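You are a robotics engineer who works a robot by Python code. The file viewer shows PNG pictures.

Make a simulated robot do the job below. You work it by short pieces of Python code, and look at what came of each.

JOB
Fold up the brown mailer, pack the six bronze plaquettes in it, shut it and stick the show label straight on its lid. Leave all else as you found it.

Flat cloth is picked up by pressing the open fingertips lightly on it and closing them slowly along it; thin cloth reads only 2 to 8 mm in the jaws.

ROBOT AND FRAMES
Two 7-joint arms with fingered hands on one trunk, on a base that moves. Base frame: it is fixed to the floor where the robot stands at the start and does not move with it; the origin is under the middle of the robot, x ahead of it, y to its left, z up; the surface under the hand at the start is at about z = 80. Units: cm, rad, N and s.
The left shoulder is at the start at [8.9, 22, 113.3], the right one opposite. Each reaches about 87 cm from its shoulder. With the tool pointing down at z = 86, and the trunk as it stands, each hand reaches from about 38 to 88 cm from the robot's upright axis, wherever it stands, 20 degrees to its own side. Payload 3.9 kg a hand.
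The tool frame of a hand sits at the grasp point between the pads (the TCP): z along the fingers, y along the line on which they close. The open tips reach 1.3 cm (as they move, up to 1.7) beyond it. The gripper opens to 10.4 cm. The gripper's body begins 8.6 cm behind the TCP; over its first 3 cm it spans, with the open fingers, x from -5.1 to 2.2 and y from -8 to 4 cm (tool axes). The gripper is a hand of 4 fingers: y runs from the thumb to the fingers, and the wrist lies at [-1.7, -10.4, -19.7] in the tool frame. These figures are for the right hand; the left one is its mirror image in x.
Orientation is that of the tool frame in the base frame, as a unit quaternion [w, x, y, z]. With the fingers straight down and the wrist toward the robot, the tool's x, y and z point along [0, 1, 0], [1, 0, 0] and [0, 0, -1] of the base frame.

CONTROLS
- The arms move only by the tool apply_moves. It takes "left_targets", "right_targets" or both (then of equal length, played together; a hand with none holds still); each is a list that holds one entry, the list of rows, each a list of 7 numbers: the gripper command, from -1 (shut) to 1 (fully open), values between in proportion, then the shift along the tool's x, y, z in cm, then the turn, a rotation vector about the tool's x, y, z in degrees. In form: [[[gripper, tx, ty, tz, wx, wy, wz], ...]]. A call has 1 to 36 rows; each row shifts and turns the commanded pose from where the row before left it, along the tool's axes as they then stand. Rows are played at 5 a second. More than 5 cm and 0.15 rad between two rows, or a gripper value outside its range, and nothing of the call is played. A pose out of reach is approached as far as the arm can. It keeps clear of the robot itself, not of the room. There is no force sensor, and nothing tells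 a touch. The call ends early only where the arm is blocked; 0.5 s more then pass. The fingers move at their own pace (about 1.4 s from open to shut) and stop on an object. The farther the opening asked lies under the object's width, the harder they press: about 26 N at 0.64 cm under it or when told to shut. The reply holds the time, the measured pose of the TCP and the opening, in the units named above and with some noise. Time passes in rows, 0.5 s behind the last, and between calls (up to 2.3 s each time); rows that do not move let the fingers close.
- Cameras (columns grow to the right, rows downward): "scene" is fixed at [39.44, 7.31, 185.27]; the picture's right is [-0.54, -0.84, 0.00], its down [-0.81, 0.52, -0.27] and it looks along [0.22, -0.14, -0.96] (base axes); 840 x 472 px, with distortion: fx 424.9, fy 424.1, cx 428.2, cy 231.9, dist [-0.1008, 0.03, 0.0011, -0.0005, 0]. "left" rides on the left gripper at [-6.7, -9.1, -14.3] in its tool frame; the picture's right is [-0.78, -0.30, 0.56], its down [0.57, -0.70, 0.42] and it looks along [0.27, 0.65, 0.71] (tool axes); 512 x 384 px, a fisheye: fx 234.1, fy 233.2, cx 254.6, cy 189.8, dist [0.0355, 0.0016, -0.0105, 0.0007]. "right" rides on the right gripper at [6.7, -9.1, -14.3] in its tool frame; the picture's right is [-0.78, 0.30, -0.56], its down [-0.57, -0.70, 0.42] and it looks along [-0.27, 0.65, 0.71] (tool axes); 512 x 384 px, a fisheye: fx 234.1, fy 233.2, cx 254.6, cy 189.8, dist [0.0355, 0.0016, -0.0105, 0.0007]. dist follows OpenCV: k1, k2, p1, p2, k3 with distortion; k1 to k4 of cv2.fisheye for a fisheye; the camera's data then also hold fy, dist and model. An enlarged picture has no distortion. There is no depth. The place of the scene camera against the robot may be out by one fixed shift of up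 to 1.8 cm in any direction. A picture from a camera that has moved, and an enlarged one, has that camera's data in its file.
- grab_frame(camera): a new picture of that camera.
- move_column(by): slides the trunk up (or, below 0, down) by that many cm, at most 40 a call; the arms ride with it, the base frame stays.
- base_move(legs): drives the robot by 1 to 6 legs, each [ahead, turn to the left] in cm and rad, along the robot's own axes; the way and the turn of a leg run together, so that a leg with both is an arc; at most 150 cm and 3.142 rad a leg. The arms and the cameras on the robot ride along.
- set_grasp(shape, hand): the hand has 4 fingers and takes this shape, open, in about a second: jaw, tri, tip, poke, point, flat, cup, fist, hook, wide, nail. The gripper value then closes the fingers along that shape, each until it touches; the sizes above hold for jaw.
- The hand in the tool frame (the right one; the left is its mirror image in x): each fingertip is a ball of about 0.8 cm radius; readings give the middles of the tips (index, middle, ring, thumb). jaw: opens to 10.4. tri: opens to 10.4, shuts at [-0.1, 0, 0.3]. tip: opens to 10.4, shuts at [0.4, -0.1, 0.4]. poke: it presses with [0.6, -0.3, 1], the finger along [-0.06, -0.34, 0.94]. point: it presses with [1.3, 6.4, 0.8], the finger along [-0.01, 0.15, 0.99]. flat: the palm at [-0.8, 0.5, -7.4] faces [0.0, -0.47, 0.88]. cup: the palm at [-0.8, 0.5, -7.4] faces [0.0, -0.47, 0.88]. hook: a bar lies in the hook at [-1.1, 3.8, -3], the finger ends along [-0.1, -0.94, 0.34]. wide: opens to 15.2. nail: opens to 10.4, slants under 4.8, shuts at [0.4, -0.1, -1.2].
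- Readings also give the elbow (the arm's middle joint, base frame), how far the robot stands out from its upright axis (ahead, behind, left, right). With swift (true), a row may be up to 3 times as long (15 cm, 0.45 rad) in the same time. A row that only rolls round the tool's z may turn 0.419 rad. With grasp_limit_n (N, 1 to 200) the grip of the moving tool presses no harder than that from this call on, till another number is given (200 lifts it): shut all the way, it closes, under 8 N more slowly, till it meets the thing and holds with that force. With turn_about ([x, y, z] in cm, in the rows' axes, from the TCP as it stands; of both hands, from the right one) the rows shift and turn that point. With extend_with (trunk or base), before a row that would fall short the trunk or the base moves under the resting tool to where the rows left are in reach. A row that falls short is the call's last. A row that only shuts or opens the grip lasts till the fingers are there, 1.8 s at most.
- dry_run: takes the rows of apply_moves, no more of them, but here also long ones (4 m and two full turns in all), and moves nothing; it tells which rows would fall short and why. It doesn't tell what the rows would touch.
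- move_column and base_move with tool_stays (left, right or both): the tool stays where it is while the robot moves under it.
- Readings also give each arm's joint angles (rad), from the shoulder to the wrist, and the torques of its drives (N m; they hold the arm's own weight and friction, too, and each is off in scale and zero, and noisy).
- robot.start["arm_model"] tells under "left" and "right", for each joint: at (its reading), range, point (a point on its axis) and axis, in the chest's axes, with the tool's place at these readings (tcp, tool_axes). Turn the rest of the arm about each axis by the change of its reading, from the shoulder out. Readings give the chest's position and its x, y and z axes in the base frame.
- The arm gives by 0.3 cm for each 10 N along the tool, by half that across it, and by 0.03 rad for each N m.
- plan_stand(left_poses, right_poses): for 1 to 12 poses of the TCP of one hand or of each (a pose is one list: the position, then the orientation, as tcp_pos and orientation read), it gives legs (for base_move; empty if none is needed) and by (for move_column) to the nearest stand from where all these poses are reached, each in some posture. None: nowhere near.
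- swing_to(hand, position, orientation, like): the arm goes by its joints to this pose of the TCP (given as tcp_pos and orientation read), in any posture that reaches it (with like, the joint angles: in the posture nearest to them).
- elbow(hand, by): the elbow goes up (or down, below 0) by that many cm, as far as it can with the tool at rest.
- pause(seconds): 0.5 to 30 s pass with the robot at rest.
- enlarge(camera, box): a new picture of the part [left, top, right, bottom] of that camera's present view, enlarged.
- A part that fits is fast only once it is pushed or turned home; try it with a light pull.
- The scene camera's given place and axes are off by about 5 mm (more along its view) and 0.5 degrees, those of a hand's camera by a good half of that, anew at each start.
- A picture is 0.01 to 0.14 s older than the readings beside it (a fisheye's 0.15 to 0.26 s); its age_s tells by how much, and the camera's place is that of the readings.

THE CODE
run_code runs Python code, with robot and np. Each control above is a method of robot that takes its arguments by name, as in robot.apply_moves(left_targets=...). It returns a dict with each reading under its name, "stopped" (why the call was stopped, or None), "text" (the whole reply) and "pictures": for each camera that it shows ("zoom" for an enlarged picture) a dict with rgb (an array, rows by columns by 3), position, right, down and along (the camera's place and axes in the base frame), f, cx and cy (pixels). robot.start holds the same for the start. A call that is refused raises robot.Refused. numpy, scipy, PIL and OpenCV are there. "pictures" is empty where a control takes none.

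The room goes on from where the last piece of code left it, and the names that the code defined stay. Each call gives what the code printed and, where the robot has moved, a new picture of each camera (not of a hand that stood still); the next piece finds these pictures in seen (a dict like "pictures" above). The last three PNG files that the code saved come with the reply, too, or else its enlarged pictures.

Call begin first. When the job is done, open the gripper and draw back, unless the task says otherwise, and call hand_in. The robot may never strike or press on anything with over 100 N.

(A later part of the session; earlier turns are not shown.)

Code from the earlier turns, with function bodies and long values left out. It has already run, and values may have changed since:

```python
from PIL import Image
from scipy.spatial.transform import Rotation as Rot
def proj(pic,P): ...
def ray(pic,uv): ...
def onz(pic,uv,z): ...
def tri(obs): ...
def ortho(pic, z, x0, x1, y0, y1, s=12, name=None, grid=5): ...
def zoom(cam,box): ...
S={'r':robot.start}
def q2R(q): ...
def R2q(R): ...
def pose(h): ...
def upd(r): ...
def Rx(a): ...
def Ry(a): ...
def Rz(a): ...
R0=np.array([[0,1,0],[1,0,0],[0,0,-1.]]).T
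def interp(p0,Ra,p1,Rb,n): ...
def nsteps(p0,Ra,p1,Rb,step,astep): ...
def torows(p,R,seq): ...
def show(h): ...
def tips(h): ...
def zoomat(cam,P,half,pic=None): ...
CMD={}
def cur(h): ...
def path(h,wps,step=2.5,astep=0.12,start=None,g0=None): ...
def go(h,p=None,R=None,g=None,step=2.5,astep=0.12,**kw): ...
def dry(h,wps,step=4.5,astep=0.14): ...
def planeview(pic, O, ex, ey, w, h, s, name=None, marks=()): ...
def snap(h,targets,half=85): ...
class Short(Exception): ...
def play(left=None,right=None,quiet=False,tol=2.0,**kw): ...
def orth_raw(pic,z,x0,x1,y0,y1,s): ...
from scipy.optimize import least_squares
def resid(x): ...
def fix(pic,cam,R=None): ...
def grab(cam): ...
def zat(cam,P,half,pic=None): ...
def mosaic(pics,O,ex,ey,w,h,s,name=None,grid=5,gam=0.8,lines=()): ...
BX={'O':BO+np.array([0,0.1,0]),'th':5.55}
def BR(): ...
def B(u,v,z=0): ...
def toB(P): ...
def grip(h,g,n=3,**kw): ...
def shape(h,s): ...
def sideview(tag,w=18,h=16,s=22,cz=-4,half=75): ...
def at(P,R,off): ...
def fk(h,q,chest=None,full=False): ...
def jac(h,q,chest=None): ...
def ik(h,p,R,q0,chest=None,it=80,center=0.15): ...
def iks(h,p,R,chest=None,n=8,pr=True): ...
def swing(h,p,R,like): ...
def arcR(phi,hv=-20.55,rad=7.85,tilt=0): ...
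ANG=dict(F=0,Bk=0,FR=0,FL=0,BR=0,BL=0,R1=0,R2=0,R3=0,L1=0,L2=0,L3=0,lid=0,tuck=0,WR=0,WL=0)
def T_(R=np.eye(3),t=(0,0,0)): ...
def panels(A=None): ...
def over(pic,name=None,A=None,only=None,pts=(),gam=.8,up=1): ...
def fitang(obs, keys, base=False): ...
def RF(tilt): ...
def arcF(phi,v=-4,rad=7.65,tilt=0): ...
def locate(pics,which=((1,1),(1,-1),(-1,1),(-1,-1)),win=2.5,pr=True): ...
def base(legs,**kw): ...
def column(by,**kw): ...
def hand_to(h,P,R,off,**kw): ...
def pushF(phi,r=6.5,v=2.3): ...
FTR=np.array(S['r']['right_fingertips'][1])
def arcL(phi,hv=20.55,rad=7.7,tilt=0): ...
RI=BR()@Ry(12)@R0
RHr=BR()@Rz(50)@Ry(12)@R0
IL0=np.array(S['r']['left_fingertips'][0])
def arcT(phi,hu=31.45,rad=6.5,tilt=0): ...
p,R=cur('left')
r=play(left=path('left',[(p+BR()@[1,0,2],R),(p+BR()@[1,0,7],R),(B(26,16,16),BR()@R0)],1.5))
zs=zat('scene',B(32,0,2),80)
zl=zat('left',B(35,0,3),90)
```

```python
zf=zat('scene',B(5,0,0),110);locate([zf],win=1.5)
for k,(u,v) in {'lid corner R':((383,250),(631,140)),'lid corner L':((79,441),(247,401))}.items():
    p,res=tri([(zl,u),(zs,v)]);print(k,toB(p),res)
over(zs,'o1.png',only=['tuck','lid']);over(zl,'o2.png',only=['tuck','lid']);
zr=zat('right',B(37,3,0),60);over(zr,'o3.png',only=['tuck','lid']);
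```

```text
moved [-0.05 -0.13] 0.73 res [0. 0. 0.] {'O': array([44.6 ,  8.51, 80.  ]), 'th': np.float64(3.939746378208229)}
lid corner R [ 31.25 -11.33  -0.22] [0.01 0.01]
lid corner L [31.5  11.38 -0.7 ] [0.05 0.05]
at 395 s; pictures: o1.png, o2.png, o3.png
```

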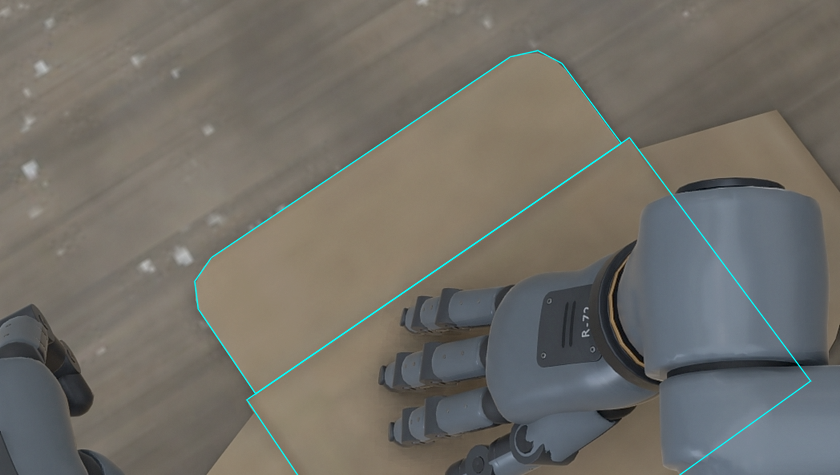

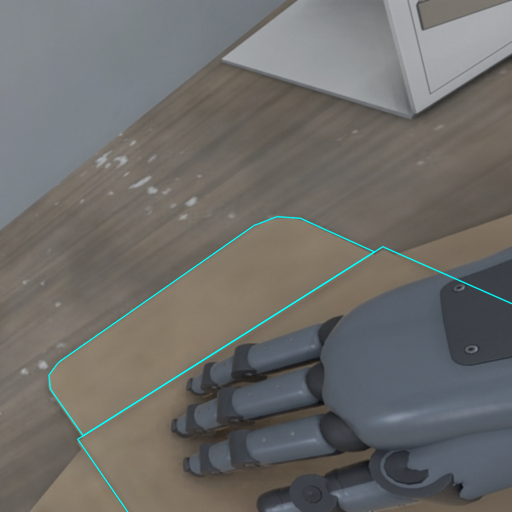

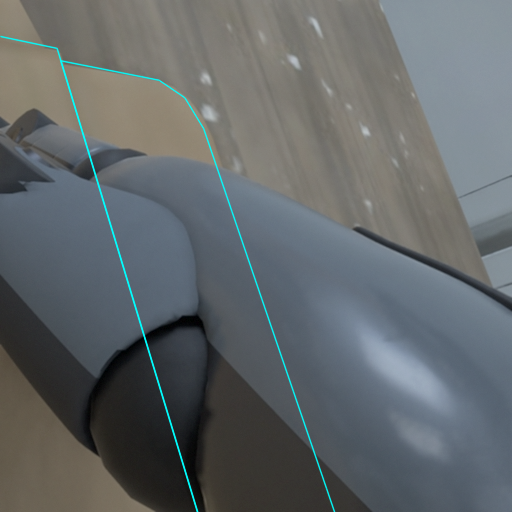

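```python
p,R=cur('right');go('right',p+[0,0,-0.6]);print(toB(tips('right')))
grip('left',-0.12);IL0=np.array(S['r']['left_fingertips'][0]);print(IL0)
RI=BR()@Ry(11)@R0
play(left=path('left',[(at(B(40,5,8),RI,IL0),RI),(at(B(40,5,3),RI,IL0),RI)]),quiet=True)
hand_to('left',B(39.8,5,0.8),RI,IL0,step=.6)
for u in [39.1,38.7,38.4,38.1]:
    r=hand_to('left',B(u,5,0.7),RI,IL0,step=0.3,quiet=True);print(u,toB(tips('left')[0]),np.array(r['left_joint torques']))
def arcT(phi,hu=31.35,rad=6.3,tilt=0):
    R=BR()@Ry(11-tilt)@R0
    e=np.array([hu+rad*np.cos(np.radians(phi)),5,0.1+rad*np.sin(np.radians(phi))])+Ry(-tilt)@np.array([0.4,0,0.65])
    return at(B(*e),R,IL0),R
ims=[]
for ph in [(3,6,9,12),(15,18,21,24),(27,30,33,36)]:
    r=play(left=path('left',[arcT(phi) for phi in ph]),quiet=True);t=toB(tips('left')[0]);print(ph[-1],t,np.hypot(t[0]-31.33,t[2]-.1),np.array(r['left_joint torques']))
    ims.append(over(zat('left',B(35,0,2),90),None,dict(tuck=ph[-1]),only=['tuck']))
Image.fromarray(np.hstack(ims)).save('o1.png')
```

```text
right t 395.8 pos [64.76  7.04 80.36] err [0.22 0.32 1.1 ] rot err [ 2.44 -2.6   0.27] w 9.59 q [ 0.97  0.33 -0.95  1.4   0.9  -1.19  0.13]
[[25.08  5.6   1.29]
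 [27.86  4.68  0.93]
 [29.45  2.2   1.41]
 [20.84  4.54  4.18]]
[-1.05  2.89 -1.24]
left t 400.9 pos [81.26 17.13 80.03] err [ 0.43  0.06 -0.1 ] rot err [ 0.14 -0.03  0.04] w 4.48 q [ 1.24  0.47 -1.22  0.73  1.13 -1.    0.66]
39.1 [39.45  5.13  0.68] [18.87  8.25  5.43  2.48 -0.36 -0.25  0.19]
38.7 [39.06  5.19  0.86] [19.26  7.95  5.63  2.19 -0.3  -0.29  0.14]
38.4 [38.93  5.05  0.79] [18.52  7.01  5.4   2.74 -0.15 -0.63  0.09]
38.1 [38.86  5.01  0.85] [15.89  7.79  4.76  3.11  0.22 -1.41 -0.04]
12 [38.87  5.13  1.84] 7.741831080826932 [19.36  6.18  5.98  3.65  0.3  -1.49 -0.12]
24 [38.04  5.1   3.42] 7.49011820223956 [17.84  6.34  5.52  4.19  0.57 -1.94 -0.21]
36 [37.43  5.16  4.58] 7.565826613441081 [15.57  6.23  5.46  4.44  0.77 -1.99 -0.22]
at 408 s; pictures: scene, left, o1.png
```

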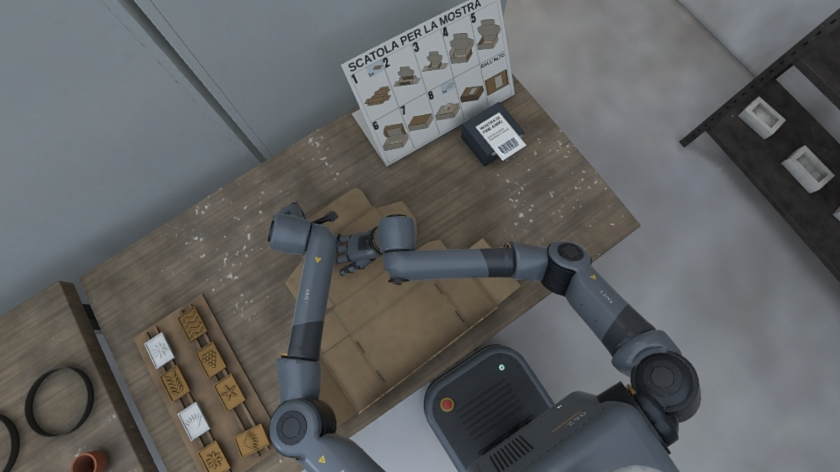

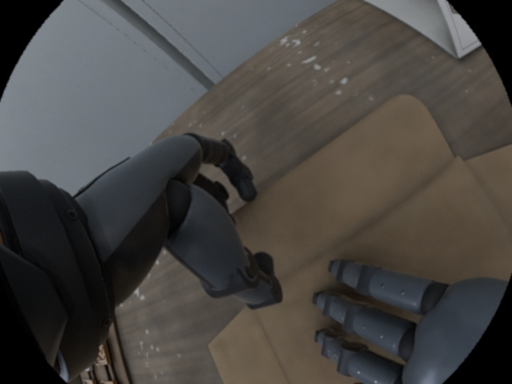

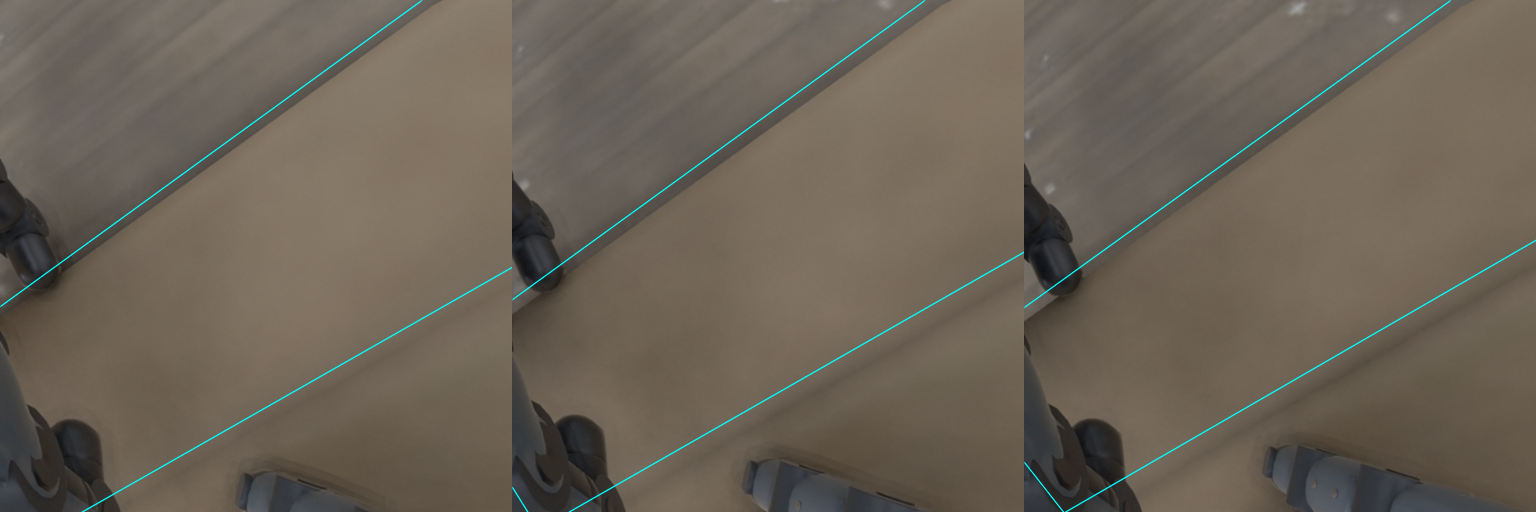

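```python
for ph in [(39,42,45,48),(52,56,60,64),(68,72,76,80,85)]:
    r=play(left=path('left',[arcT(phi,rad=6.35,tilt=(phi-36)*.45) for phi in ph]),quiet=True);t=toB(tips('left')[0]);print(ph[-1],t,np.hypot(t[0]-31.33,t[2]-.1),np.array(r['left_joint torques']))
z=over(zat('left',B(33,0,4),100),'o1.png',dict(tuck=83),only=['tuck'])
```

```text
48 [36.51  5.13  5.55] 7.5157375755082585 [15.18  7.3   6.37  4.34  0.5  -1.23 -0.14]
64 [34.91  5.02  6.84] 7.638004063503669 [13.11  6.6   5.44  4.35  0.78 -0.84 -0.2 ]
85 [32.41  5.17  7.77] 7.741551466394574 [10.6   7.14  4.19  4.23  0.91 -0.27 -0.18]
at 412 s; pictures: scene, left, o1.png
```

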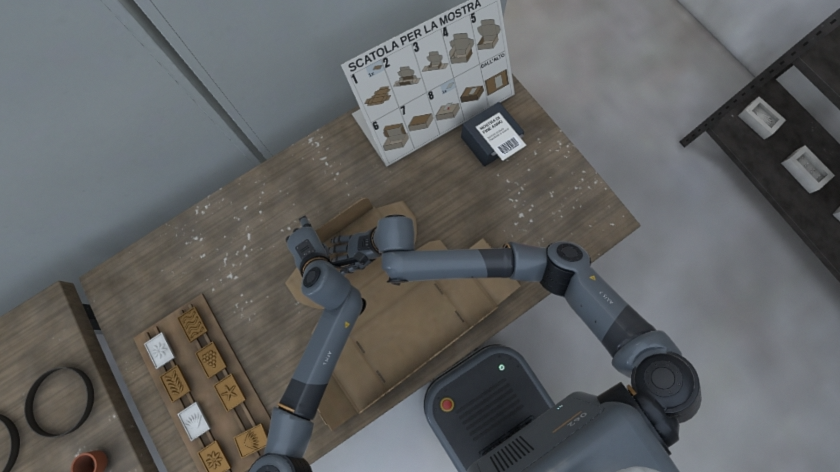

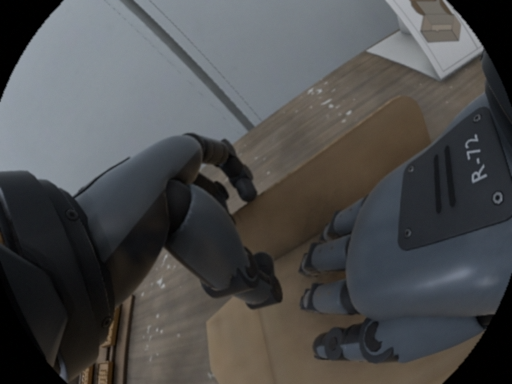

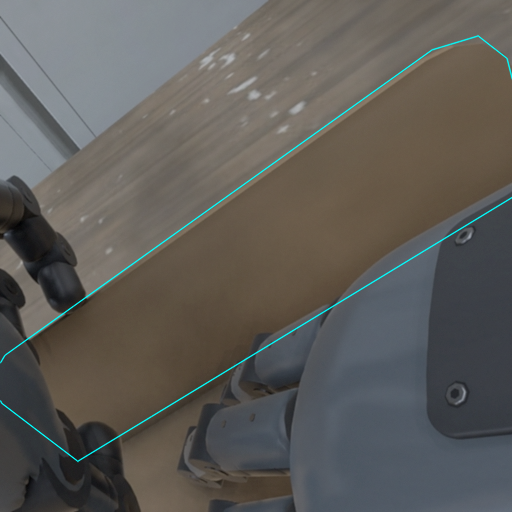

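```python
robot.pause(seconds=3)
p,R=cur('left')
r=play(left=path('left',[(p+BR()@[0.8,0,1.5],R),(p+BR()@[2,0,7],R),(B(28,12,17),BR()@R0)],1.2))
shape('left','jaw')
p,R=cur('right')
RHf=BR()@Ry(22)@Rz(90)@Ry(-2)@R0
FRr=np.array(S['r']['right_fingertips'][2])
print((np.array(S['r']['right_fingertips'])-FRr)@RHf.T@BR())
dry('right',[(p+[0,0,8],R),(at(B(1.5,-6,12),RHf,FRr),RHf),(at(B(1.5,-6,0),RHf,FRr),RHf)])
play(right=path('right',[(p+[0,0,3],R),(p+BR()@[-5,-3,9],R),(at(B(1.5,-6,12),RHf,FRr),RHf)]))
zf=zat('scene',B(5,0,0),110);locate([zf],win=1.5)
zl=zat('left',B(35,0,3),90);over(zl,'o1.png',dict(tuck=48),only=['tuck','lid']);
```

```text
left t 418.6 pos [72.06 22.72 96.76] err [ 0.35  0.32 -0.24] rot err [-0.16 -0.17  0.03] w 4.49 q [ 1.15  1.16 -1.06  1.76  1.01 -1.19  1.  ]
[[-5.22 -0.28  2.06]
 [-2.72  0.87  0.66]
 [ 0.    0.    0.  ]
 [-6.65 -4.27  4.97]]
right every row is in reach
right fingertips at the last pose, as now bent (base frame): [[41.4, 2.1, 82.0], [43.8, 3.4, 80.5], [46.6, 2.7, 79.9], [40.2, -2.0, 84.9]]
right t 423.1 pos [42.58 -7.35 90.95] err [ 0.07 -0.06  0.09] rot err [ 0.23 -0.39  0.25] w 9.59 q [ 0.53  0.79 -0.42  2.15  1.77 -1.63 -0.34]
too few [[ 4.2  11.72]] [[ 3.6 11.2]]
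at 423 s; pictures: scene, right, left, o1.png
```

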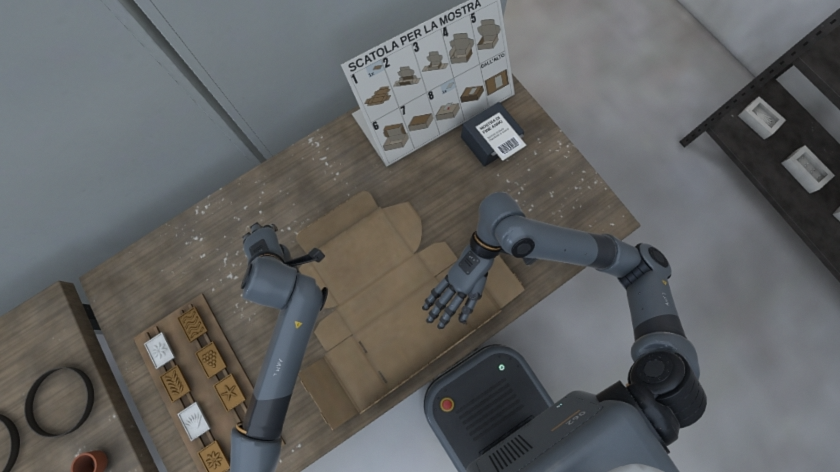

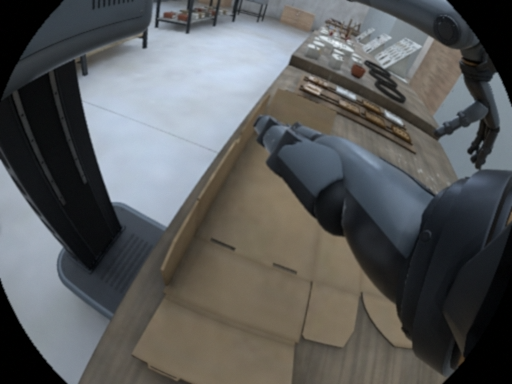

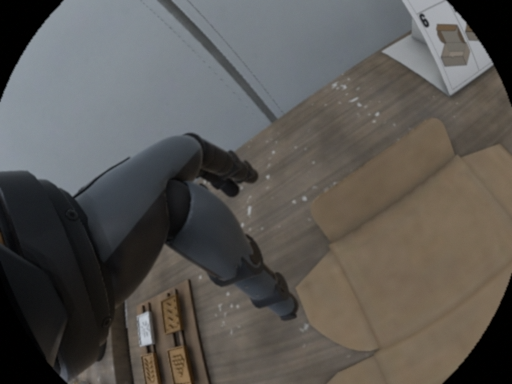

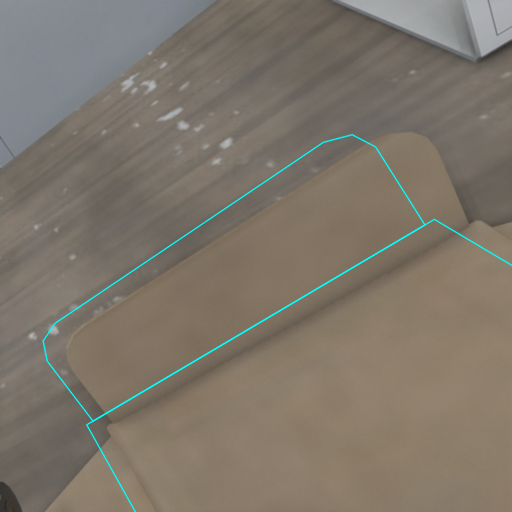

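```python
zr=zat('right',B(0,-11,0),70)
fitang([(zl,(474,220),'lid',(15.55,-11.3)),(zl,(108,427),'lid',(15.55,11.3)),(zf,proj(zf,B(3.6,11.2,.15))[0],'floor',(4.2,11.72))],[],base=True)
locate([zf,zr],win=1.5);locate([zf,zr],win=1.)
over(zl,'o1.png',dict(tuck=52),only=['tuck','lid']);over(zf,'o2.png');
```

```text
{} res [0.1  0.19 0.12] {'O': array([43.69,  7.99, 80.  ]), 'th': np.float64(2.800974159163041)}
moved [-0.09  0.04] -0.7 res [0.06 0.09 0.12] {'O': array([43.61,  8.03, 80.  ]), 'th': np.float64(2.102724494298097)}
moved [0.   0.01] -0.07 res [0.04 0.07 0.1 ] {'O': array([43.61,  8.04, 80.  ]), 'th': np.float64(2.0374238383983503)}
at 423 s; pictures: o1.png, o2.png
```

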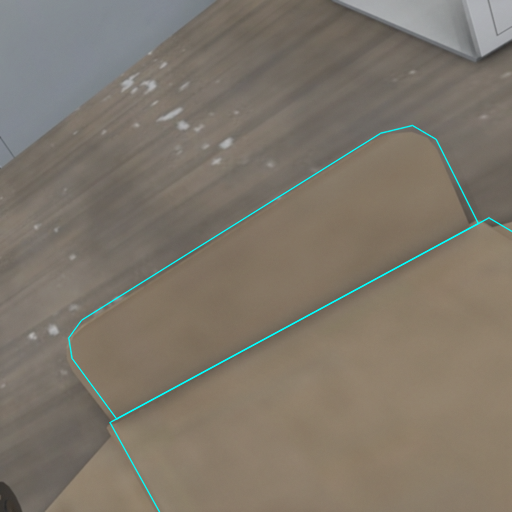

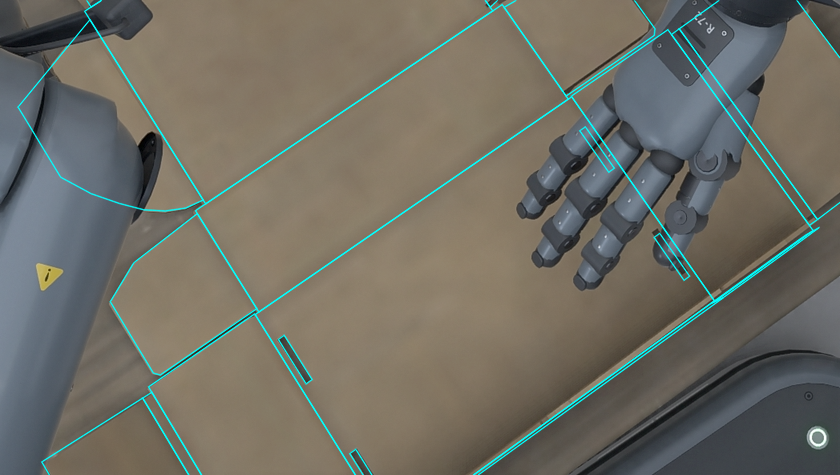

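```python
BX['th']=2.35;ANG['tuck']=52
RHf=BR()@Ry(22)@Rz(90)@Ry(-2)@R0
hand_to('right',B(2,-6,3),RHf,FRr,step=2,quiet=True)
hand_to('right',B(2,-6,-0.7),RHf,FRr,step=.8);print(toB(tips('right')))
def RG_(h): return BR()@Ry(90-h)@R0
play(left=path('left',[(B(32.6,0,13),RG_(80),.8),(B(32.2,0,4.9),RG_(80),.8)],2))
zl=zat('left',B(33,0,3),100)
r=play(left=path('left',[(None,None,-1,10),(None,None,-1,3)]),grasp_limit_n=10);print(r['left_fingertips'])
```

```text
right t 426.1 pos [41.61 -7.58 78.68] err [0.03 0.09 0.52] rot err [ 2.33 -1.03  0.02] w 9.59 q [ 0.34  0.76 -0.55  2.07  1.58 -1.47 -0.57]
[[ -3.25  -6.32   2.23]
 [ -0.71  -4.98   1.06]
 [  2.23  -5.43   0.89]
 [ -4.74 -10.42   4.95]]
left t 430.0 pos [76.05  9.59 84.82] err [ 0.27  0.23 -0.08] rot err [-0.04  0.14  0.01] w 9.23 q [ 1.24  0.63 -1.21  1.25  1.   -1.19  0.98]
left t 436.4 pos [75.95  9.47 84.82] err [ 0.17  0.11 -0.08] rot err [-0.2  -0.03  0.03] w 0.8 q [ 1.24  0.62 -1.21  1.24  1.   -1.19  0.98]
[[-0.74, 1.15, 0.37], [1.12, 1.18, 0.27], [3.14, 1.51, 0.07], [-0.13, -0.41, 0.02]]
at 436 s; pictures: scene, right, left, 509_zoom.png
```

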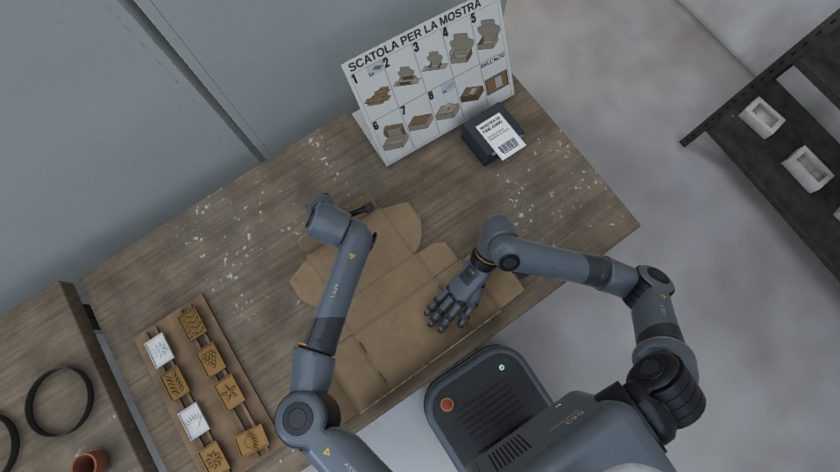

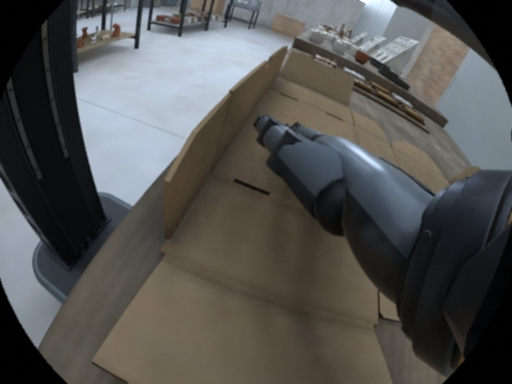

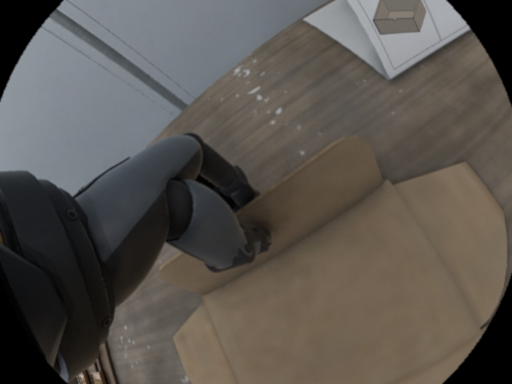

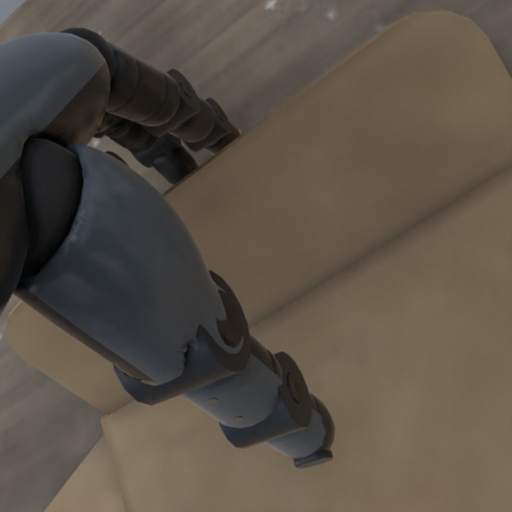

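```python
PG=np.array([0,0.35,0.2])
g0=toB(cur('left')[0]+cur('left')[1]@PG);r0=np.hypot(g0[0]-8,g0[2]-.1);a0=np.degrees(np.arctan2(g0[2]-.1,g0[0]-8));print(g0,r0,a0)
def lidp(al,r=None,h=None):
    r=min(26.2,r0+(al-a0)*.06) if r is None else r
    h=80+max(0,al-35)*.75 if h is None else h
    R=RG_(h);a=np.radians(al)
    return at(B(8+r*np.cos(a),0,.1+r*np.sin(a)),R,PG),R
wps=[lidp(a) for a in range(13,62,3)]
dry('left',wps)
r=play(left=path('left',wps));print(r['left_fingertips'],np.array(r['left_joint torques']))
over(grab('scene'),'o1.png',dict(Bk=38,lid=20,tuck=45),only=['Bk','BL','BR','lid','WL','WR','tuck','floor'],up=1.5);
```

```text
[32.51 -0.    4.64] 24.9272930783402 10.499119250324775
left every row is in reach
left fingertips at the last pose, as now bent (base frame): [[65.4, 8.2, 102.8], [65.4, 10.1, 102.9], [65.6, 12.1, 103.2], [63.8, 8.9, 102.9]]
left t 440.2 pos [ 64.29   8.99 102.88] err [ 0.37  0.12 -0.27] rot err [-0.1   0.   -0.16] w 0.64 q [ 1.27  1.07 -1.07  2.12  0.82 -1.45  1.37]
[[-0.76, 1.02, 0.4], [1.18, 1.13, 0.39], [3.14, 1.51, 0.07], [-0.08, -0.49, 0.06]] [16.6   8.51 10.32  0.19 -1.22 -0.22  0.16]
at 440 s; pictures: scene, left, o1.png
```

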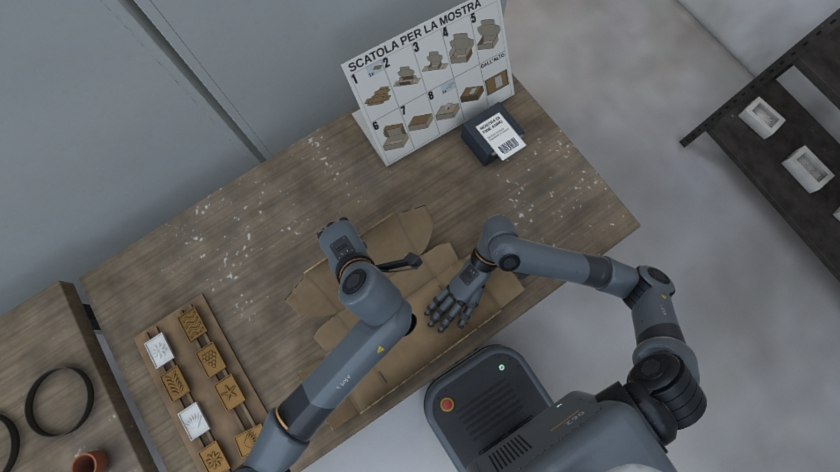

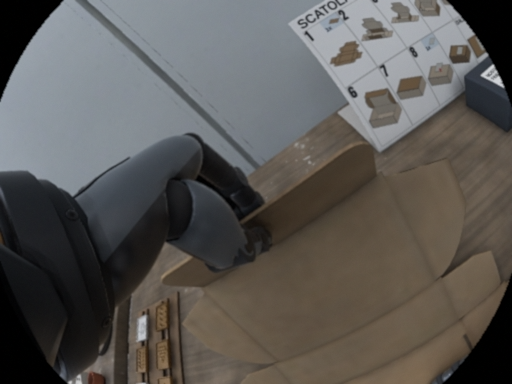

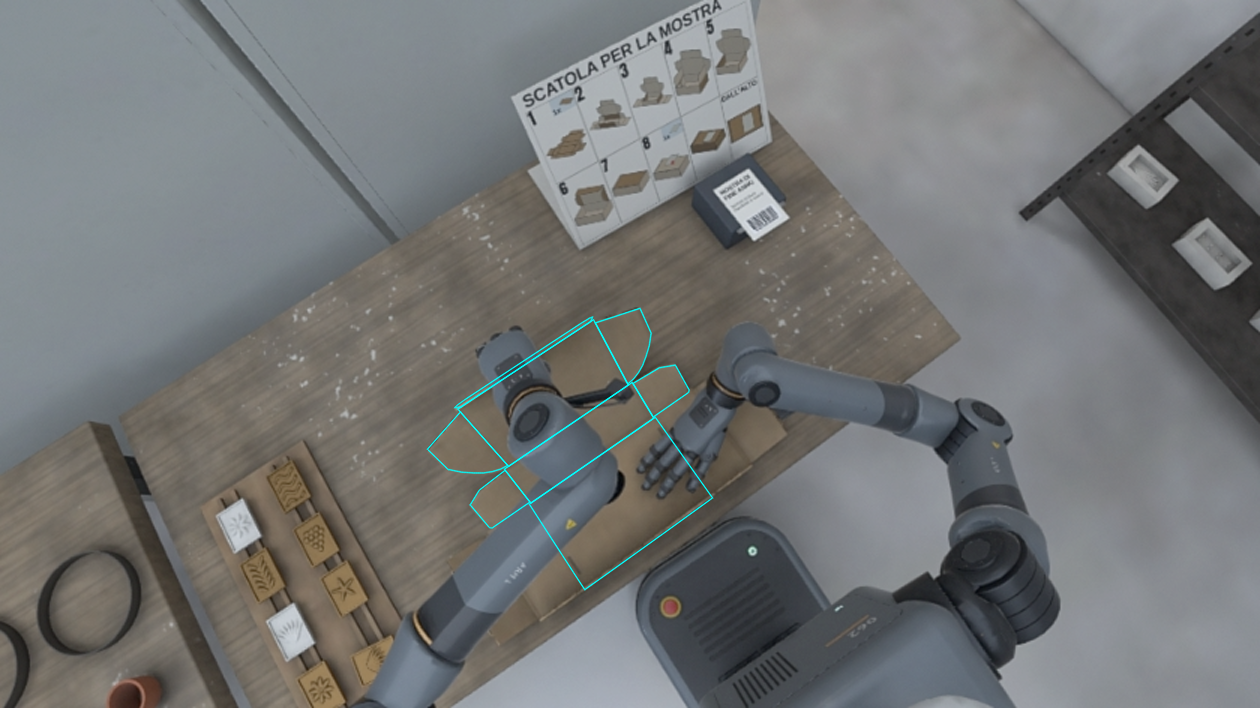

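```python
def base_keep(legs,ts='both'):
    old=dict(CMD);before={h:pose(h) for h in('left','right')}
    r=base(legs,tool_stays=ts)
    for h in('left','right'):
        if ts in(h,'both') and h in old:
            CMD[h]=old[h];p,R=pose(h);print(h,'moved',p-before[h][0],'err',p-old[h][0],np.degrees(Rot.from_matrix(R@old[h][1].T).as_rotvec()),np.array(r[h+'_joint angles']))
base_keep([[-13,0]])
wps=[lidp(a) for a in range(64,104,3)]
dry('left',wps)
```

```text
base [-9.05, 0.2, -0.002] None []
left moved [ 0.02  0.   -0.01] err [ 0.39  0.12 -0.28] [-0.1   0.17 -0.24] [ 1.37  0.81 -1.13  1.55  0.83 -1.26  1.13]
right moved [-0.09 -0.19 -0.04] err [0.25 0.4  0.81] [ 3.49 -1.68 -0.09] [ 0.68  0.57 -0.57  1.5   1.63 -1.56 -0.78]
left every row is in reach
left fingertips at the last pose, as now bent (base frame): [[46.7, 7.5, 105.8], [46.7, 9.4, 105.9], [46.7, 11.4, 106.5], [45.4, 8.2, 105.1]]
at 444 s; pictures: scene
```

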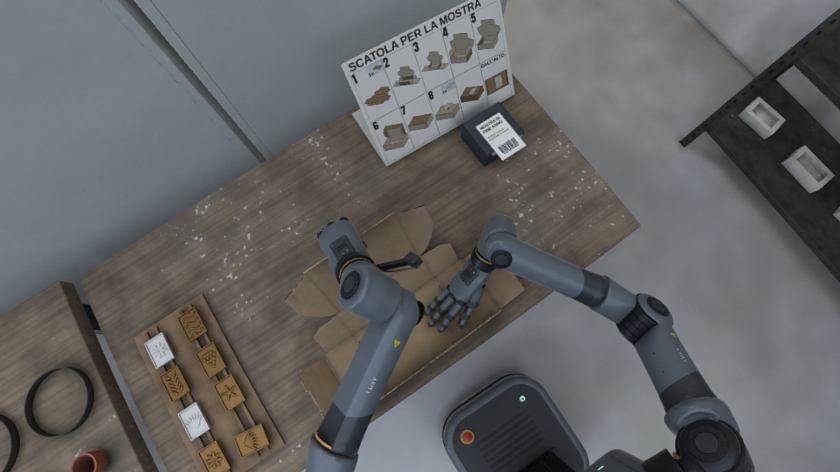

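```python
r=play(left=path('left',wps));print(r['left_fingertips'],np.array(r['left_joint torques']));print(toB(tips('right')))
only=['Bk','BL','BR','lid','WL','WR','tuck','floor']
over(zat('scene',B(0,0,8),130),'o1.png',dict(Bk=80,lid=20,tuck=45),only=only);
```

```text
left t 446.8 pos [ 45.75   8.16 105.58] err [0.43 0.05 0.03] rot err [-0.31  0.1  -0.13] w 0.58 q [ 1.06  1.12 -1.22  2.44 -0.03 -1.55  1.64]
[[-0.81, 1.08, 0.41], [1.14, 1.16, 0.38], [3.14, 1.51, 0.07], [-0.08, -0.49, 0.06]] [11.99  7.42  7.42  2.44 -0.35 -0.71  0.07]
[[ -2.79  -6.02   2.94]
 [ -0.34  -4.82   1.65]
 [  2.41  -5.62   1.03]
 [ -4.31 -10.2    5.52]]
at 447 s; pictures: scene, left, o1.png
```

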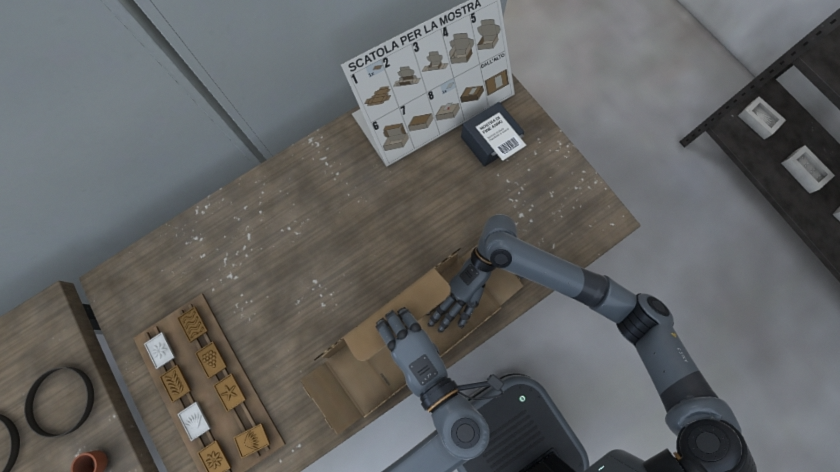

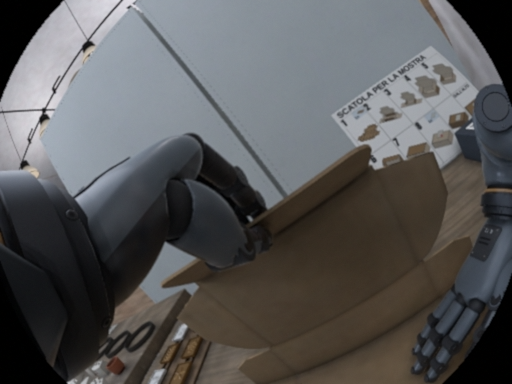

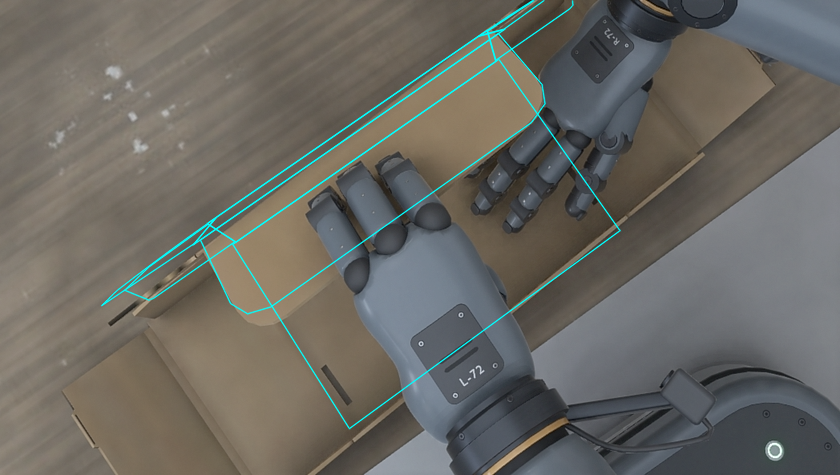

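```python
base_keep([[-11,0]])
zs=zat('scene',B(-2,0,4),130);pl=grab('left');zl=zat('left',B(4,-8,6),100,pl)
zr=zat('right',B(-4,-5,2),110)
Image.fromarray(zs['rgb']).save('o1.png');Image.fromarray(zl['rgb']).save('o2.png');Image.fromarray(zr['rgb']).save('o3.png')
```

```text
base [-18.82, 0.43, -0.003] None ['cut short: leg 1']
left moved [ 0.01  0.05 -0.04] err [ 0.44  0.1  -0.01] [-0.24  0.18 -0.1 ] [ 1.12  1.03 -1.2   2.11  0.03 -1.33  1.6 ]
right moved [ 0.   -0.01  0.01] err [0.56 0.5  1.  ] [ 3.9  -1.91  0.18] [ 1.06  0.34 -0.59  0.72  1.63 -1.61 -1.13]
at 449 s; pictures: scene, o1.png, o2.png, o3.png
```

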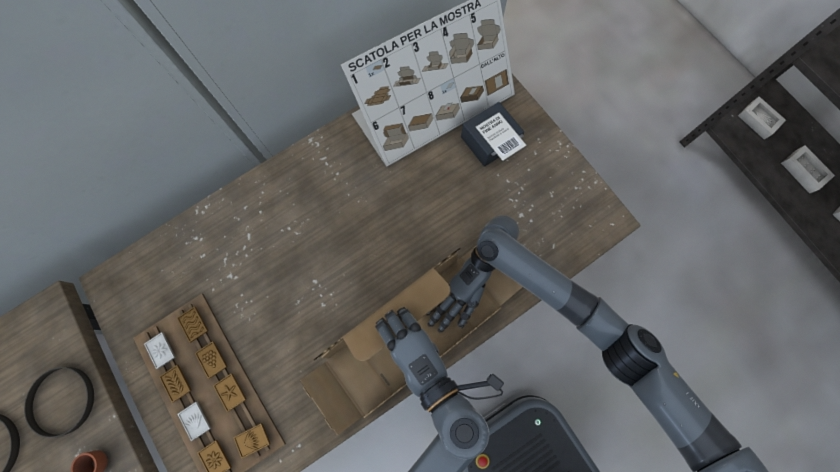

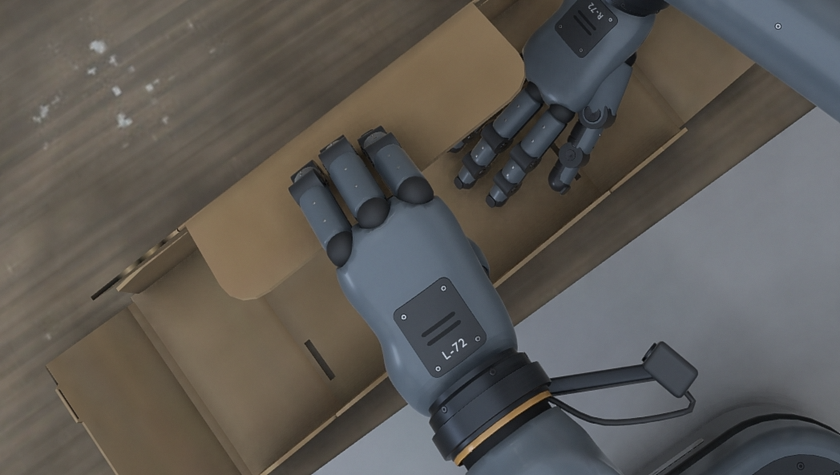

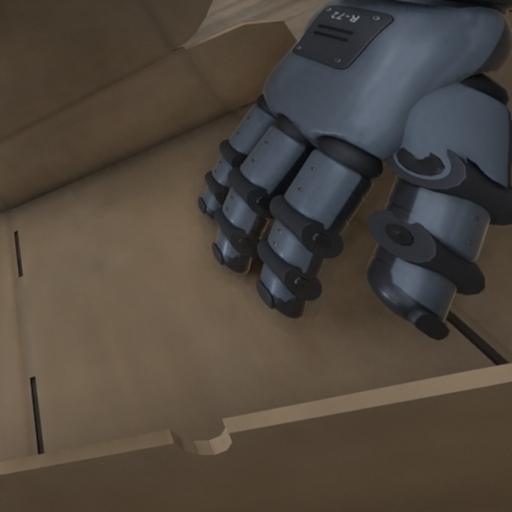

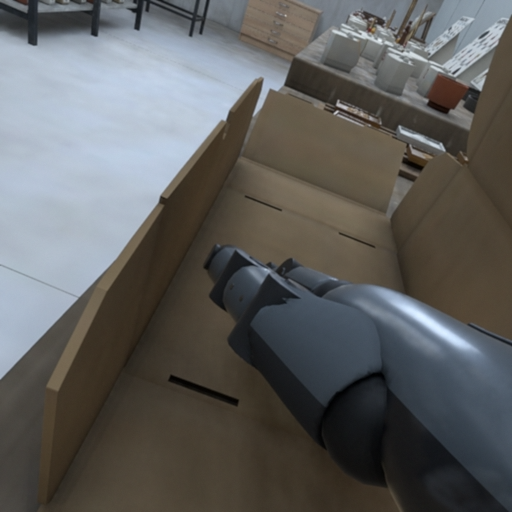

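```python
def BRf(): return BR()@Rx(BX.get('rx',0))@Ry(BX.get('ry',0))
import inspect
_pan=panels
def panels(A=None):
    out=_pan(A)
    if BX.get('rx',0) or BX.get('ry',0) or BX.get('dz',0):
        O=BX['O']+[0,0,.1];M=T_(BRf(),O+[0,0,BX.get('dz',0)])@np.linalg.inv(T_(BR(),O))
        out={n:(M@m,P@M[:3,:3].T+M[:3,3]) for n,(m,P) in out.items()}
    return out
def fit6(obs,keys):
    O0=BX['O'].copy();t0=BX['th'];n=len(keys)
    def f(x):
        BX['O']=O0+[x[n],x[n+1],0];BX['th']=t0+x[n+2];BX['rx'],BX['ry'],BX['dz']=x[n+3:n+6]
        Pn=panels(dict(zip(keys,x)))
        return np.concatenate([np.cross((Pn[k][0]@[xy[0],xy[1],0,1])[:3]-pic['position'],ray(pic,uv)[0]) for pic,uv,k,xy in obs])
    s=least_squares(f,[float(ANG[k]) for k in keys]+[0,0,0,.01,.01,.01]);r=f(s.x)
    for k,v in zip(keys,s.x): ANG[k]=round(float(v),1)
    print({k:ANG[k] for k in keys},'res',np.linalg.norm(r.reshape(-1,3),axis=1),{k:np.round(v,2) for k,v in BX.items()})
    BX['rx']=BX['ry']=BX['dz']=0
ANG.update(Bk=80,lid=20)
fit6([(zs,(319,360),'floor',(-4.2,11.72)),(zs,(609,192),'F',(7.78,12.07)),(zs,(338,416),'F',(7.78,-12.07)),(zs,(186,225),'lid',(15.55,11.3)),(zs,(473,3),'lid',(15.55,-11.3)),
(zl,(19,253),'floor',(4.2,11.72)),(zl,(37,415),'floor',(-4.2,11.72)),(zl,(184,47),'Bk',(7.78,-12.07)),
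(zr,(204,390),'floor',(-4.2,-11.72)),(zr,(263,203),'floor',(-4.2,11.72)),(zr,(357,240),'floor',(4.2,11.72)),(zr,(161,203),'F',(7.78,12.07)),(zr,(462,164),'Bk',(7.78,12.07))],['F','Bk','lid'])
```

```text
{'F': 90.4, 'Bk': 89.2, 'lid': 7.1} res [0.05 0.14 0.1  0.55 0.51 0.18 0.32 0.12 0.25 0.08 0.16 0.14 0.1 ] {'O': array([43.49,  8.05, 80.  ]), 'th': np.float64(5.53), 'rx': np.float64(0.33), 'ry': np.float64(0.68), 'dz': np.float64(0.13)}
at 449 s; pictures: none, as the robot has not moved
```

```python
g=toB(cur('left')[0]+cur('left')[1]@PG);print(g)
wps=[lidp(a,r=max(25.8,26.2-(a-103)*.05)) for a in range(106,128,3)]
dry('left',wps+[lidp(a,25.8) for a in range(130,149,3)])
r=play(left=path('left',wps));print(r['left_fingertips'],np.array(r['left_joint torques']));print(toB(tips('right')))
zl=zat('left',B(4,-2,6),120);zr=zat('right',B(-2,0,2),110)
over(zl,'o1.png',dict(Bk=110,lid=12),only=only+['slotL1','slotL0']);over(zr,'o2.png',dict(Bk=110,lid=12),only=only+['slotL1','slotL0','slotR0']);
```

```text
[ 2.22 -0.14 25.63]
left every row is in reach
left fingertips at the last pose, as now bent (base frame): [[30.4, 6.1, 94.5], [30.3, 8.0, 94.6], [29.8, 10.0, 95.0], [29.7, 6.7, 93.0]]
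left t 451.4 pos [ 35.71   7.35 100.9 ] err [0.06 0.05 0.39] rot err [-0.22 -0.13 -0.35] w 0.66 q [ 0.96  0.98 -1.45  2.27 -0.61 -1.64  1.78]
[[-0.8, 1.27, 0.44], [1.16, 1.46, 0.4], [3.14, 1.51, 0.07], [-0.08, -0.49, 0.06]] [ 9.92  6.41  5.34  3.29  0.84 -0.26  0.08]
[[-3.14 -5.89  2.98]
 [-0.62 -4.83  1.71]
 [ 2.09 -5.87  0.89]
 [-4.92 -9.97  5.54]]
at 451 s; pictures: scene, left, o1.png, o2.png
```

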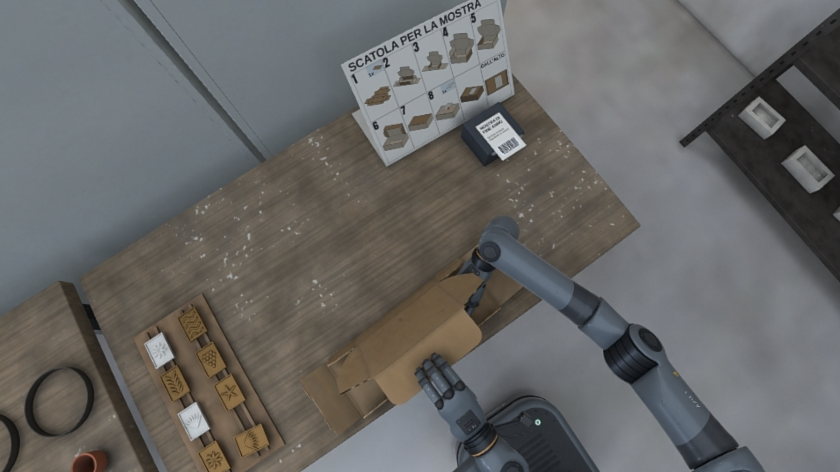

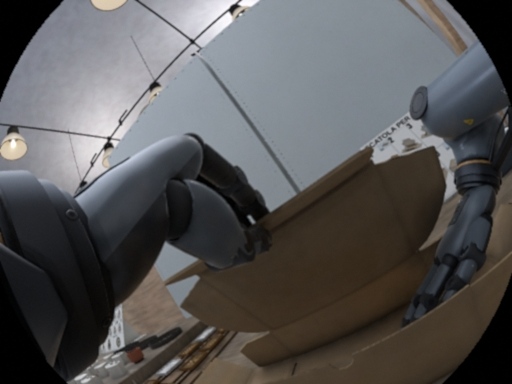

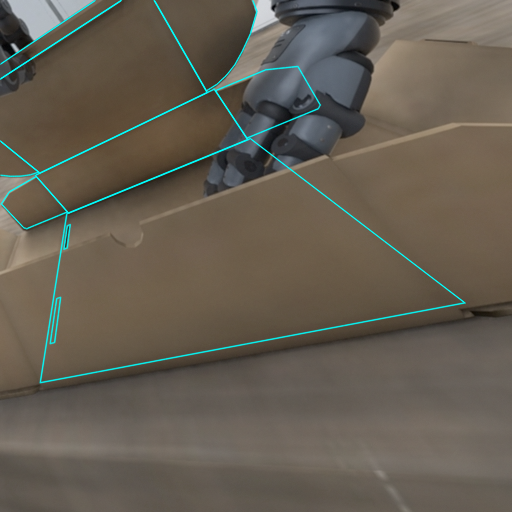

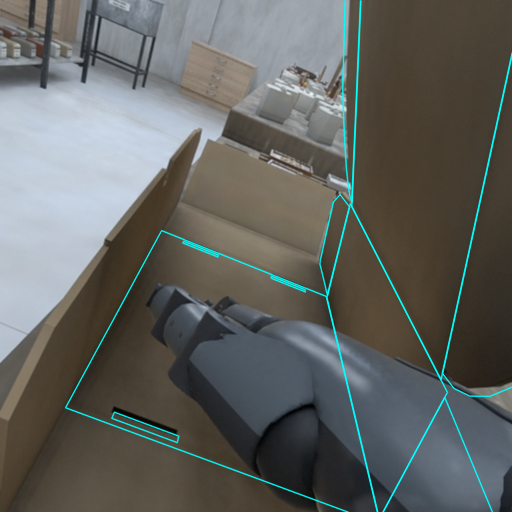

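```python
r=play(left=path('left',[lidp(a,25.8) for a in [130,133,136,139,141,143]]));print(r['left_fingertips'],np.array(r['left_joint torques']));print(toB(tips('right')))
zs=zat('scene',B(-2,0,4),130);zr=zat('right',B(-2,0,2),110)
over(zs,'o1.png',dict(Bk=126,lid=12,tuck=45),only=only+['slotL1','slotL0']);over(zr,'o2.png',dict(Bk=126,lid=12),only=only+['slotL1','slotL0','slotR0']);
```

```text
left t 453.1 pos [30.89  6.73 95.53] err [ 0.25 -0.08  0.17] rot err [-0.19 -0.35 -0.49] w 0.66 q [ 0.83  0.87 -1.62  2.12 -1.04 -1.77  1.88]
[[-0.8, 1.27, 0.44], [1.08, 1.29, 0.47], [3.14, 1.51, 0.07], [-0.08, -0.49, 0.06]] [10.48  6.14  5.93  5.8   0.37  0.03  0.16]
[[ -3.12  -5.98   2.85]
 [ -0.61  -4.92   1.57]
 [  2.17  -5.76   0.98]
 [ -4.89 -10.05   5.44]]
at 453 s; pictures: scene, left, o1.png, o2.png
```

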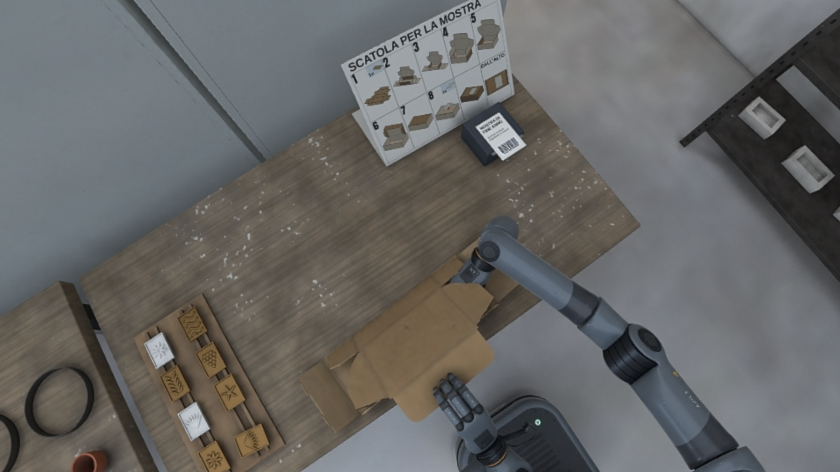

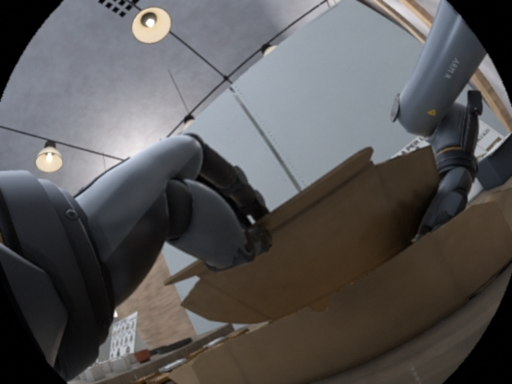

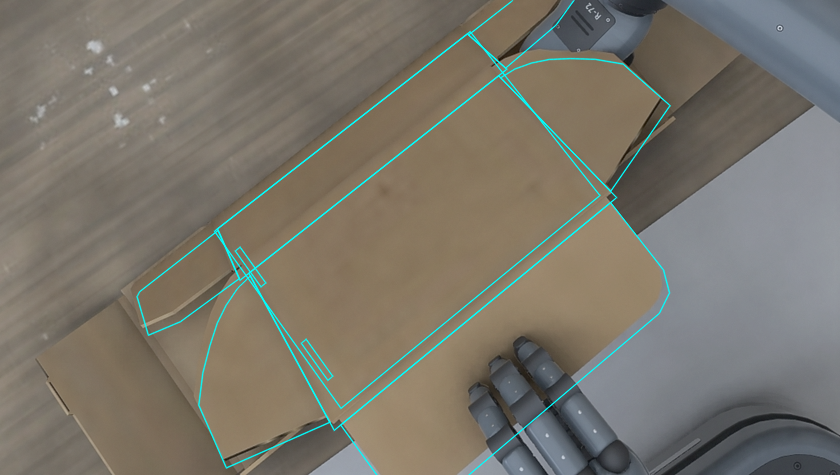

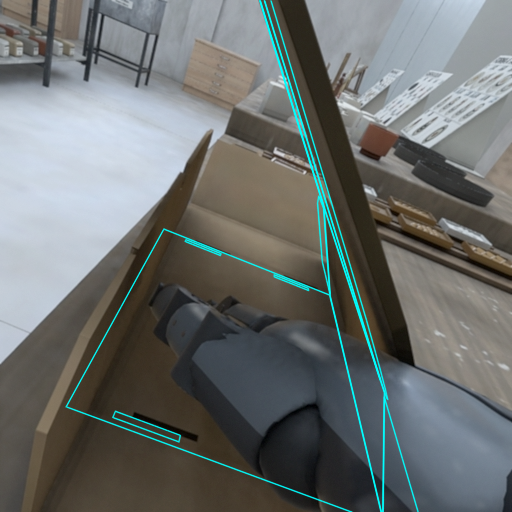

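```python
play(left=path('left',[lidp(144.5,25.9)]),quiet=True)
robot.pause(seconds=6)
r=play(left=path('left',[lidp(a,25.9+(144-a)*.01,h=162-(144-a)*.55) for a in range(141,97,-3)]))
grip('left',-0.3,5)
p,R=cur('left');go('left',p-R[:,2]*7,step=1.5)
robot.pause(seconds=2)
zs=zat('scene',B(0,0,8),130);zr=zat('right',B(-2,0,2),110);zl=zat('left',B(4,-2,6),130)
Image.fromarray(zs['rgb']).save('o1.png');Image.fromarray(zl['rgb']).save('o2.png');Image.fromarray(zr['rgb']).save('o3.png')
```

```text
left t 463.1 pos [ 47.48   8.53 106.  ] err [ 0.51  0.14 -0.  ] rot err [-0.24  0.2  -0.14] w 0.52 q [ 1.06  0.95 -1.15  2.04 -0.13 -1.36  1.58]
left t 467.8 pos [ 42.27   8.16 110.71] err [ 0.42  0.26 -0.05] rot err [-0.36  0.16 -0.28] w 3.65 q [ 1.1   1.   -1.08  2.23 -0.03 -1.52  1.52]
at 470 s; pictures: scene, left, o1.png, o2.png, o3.png
```

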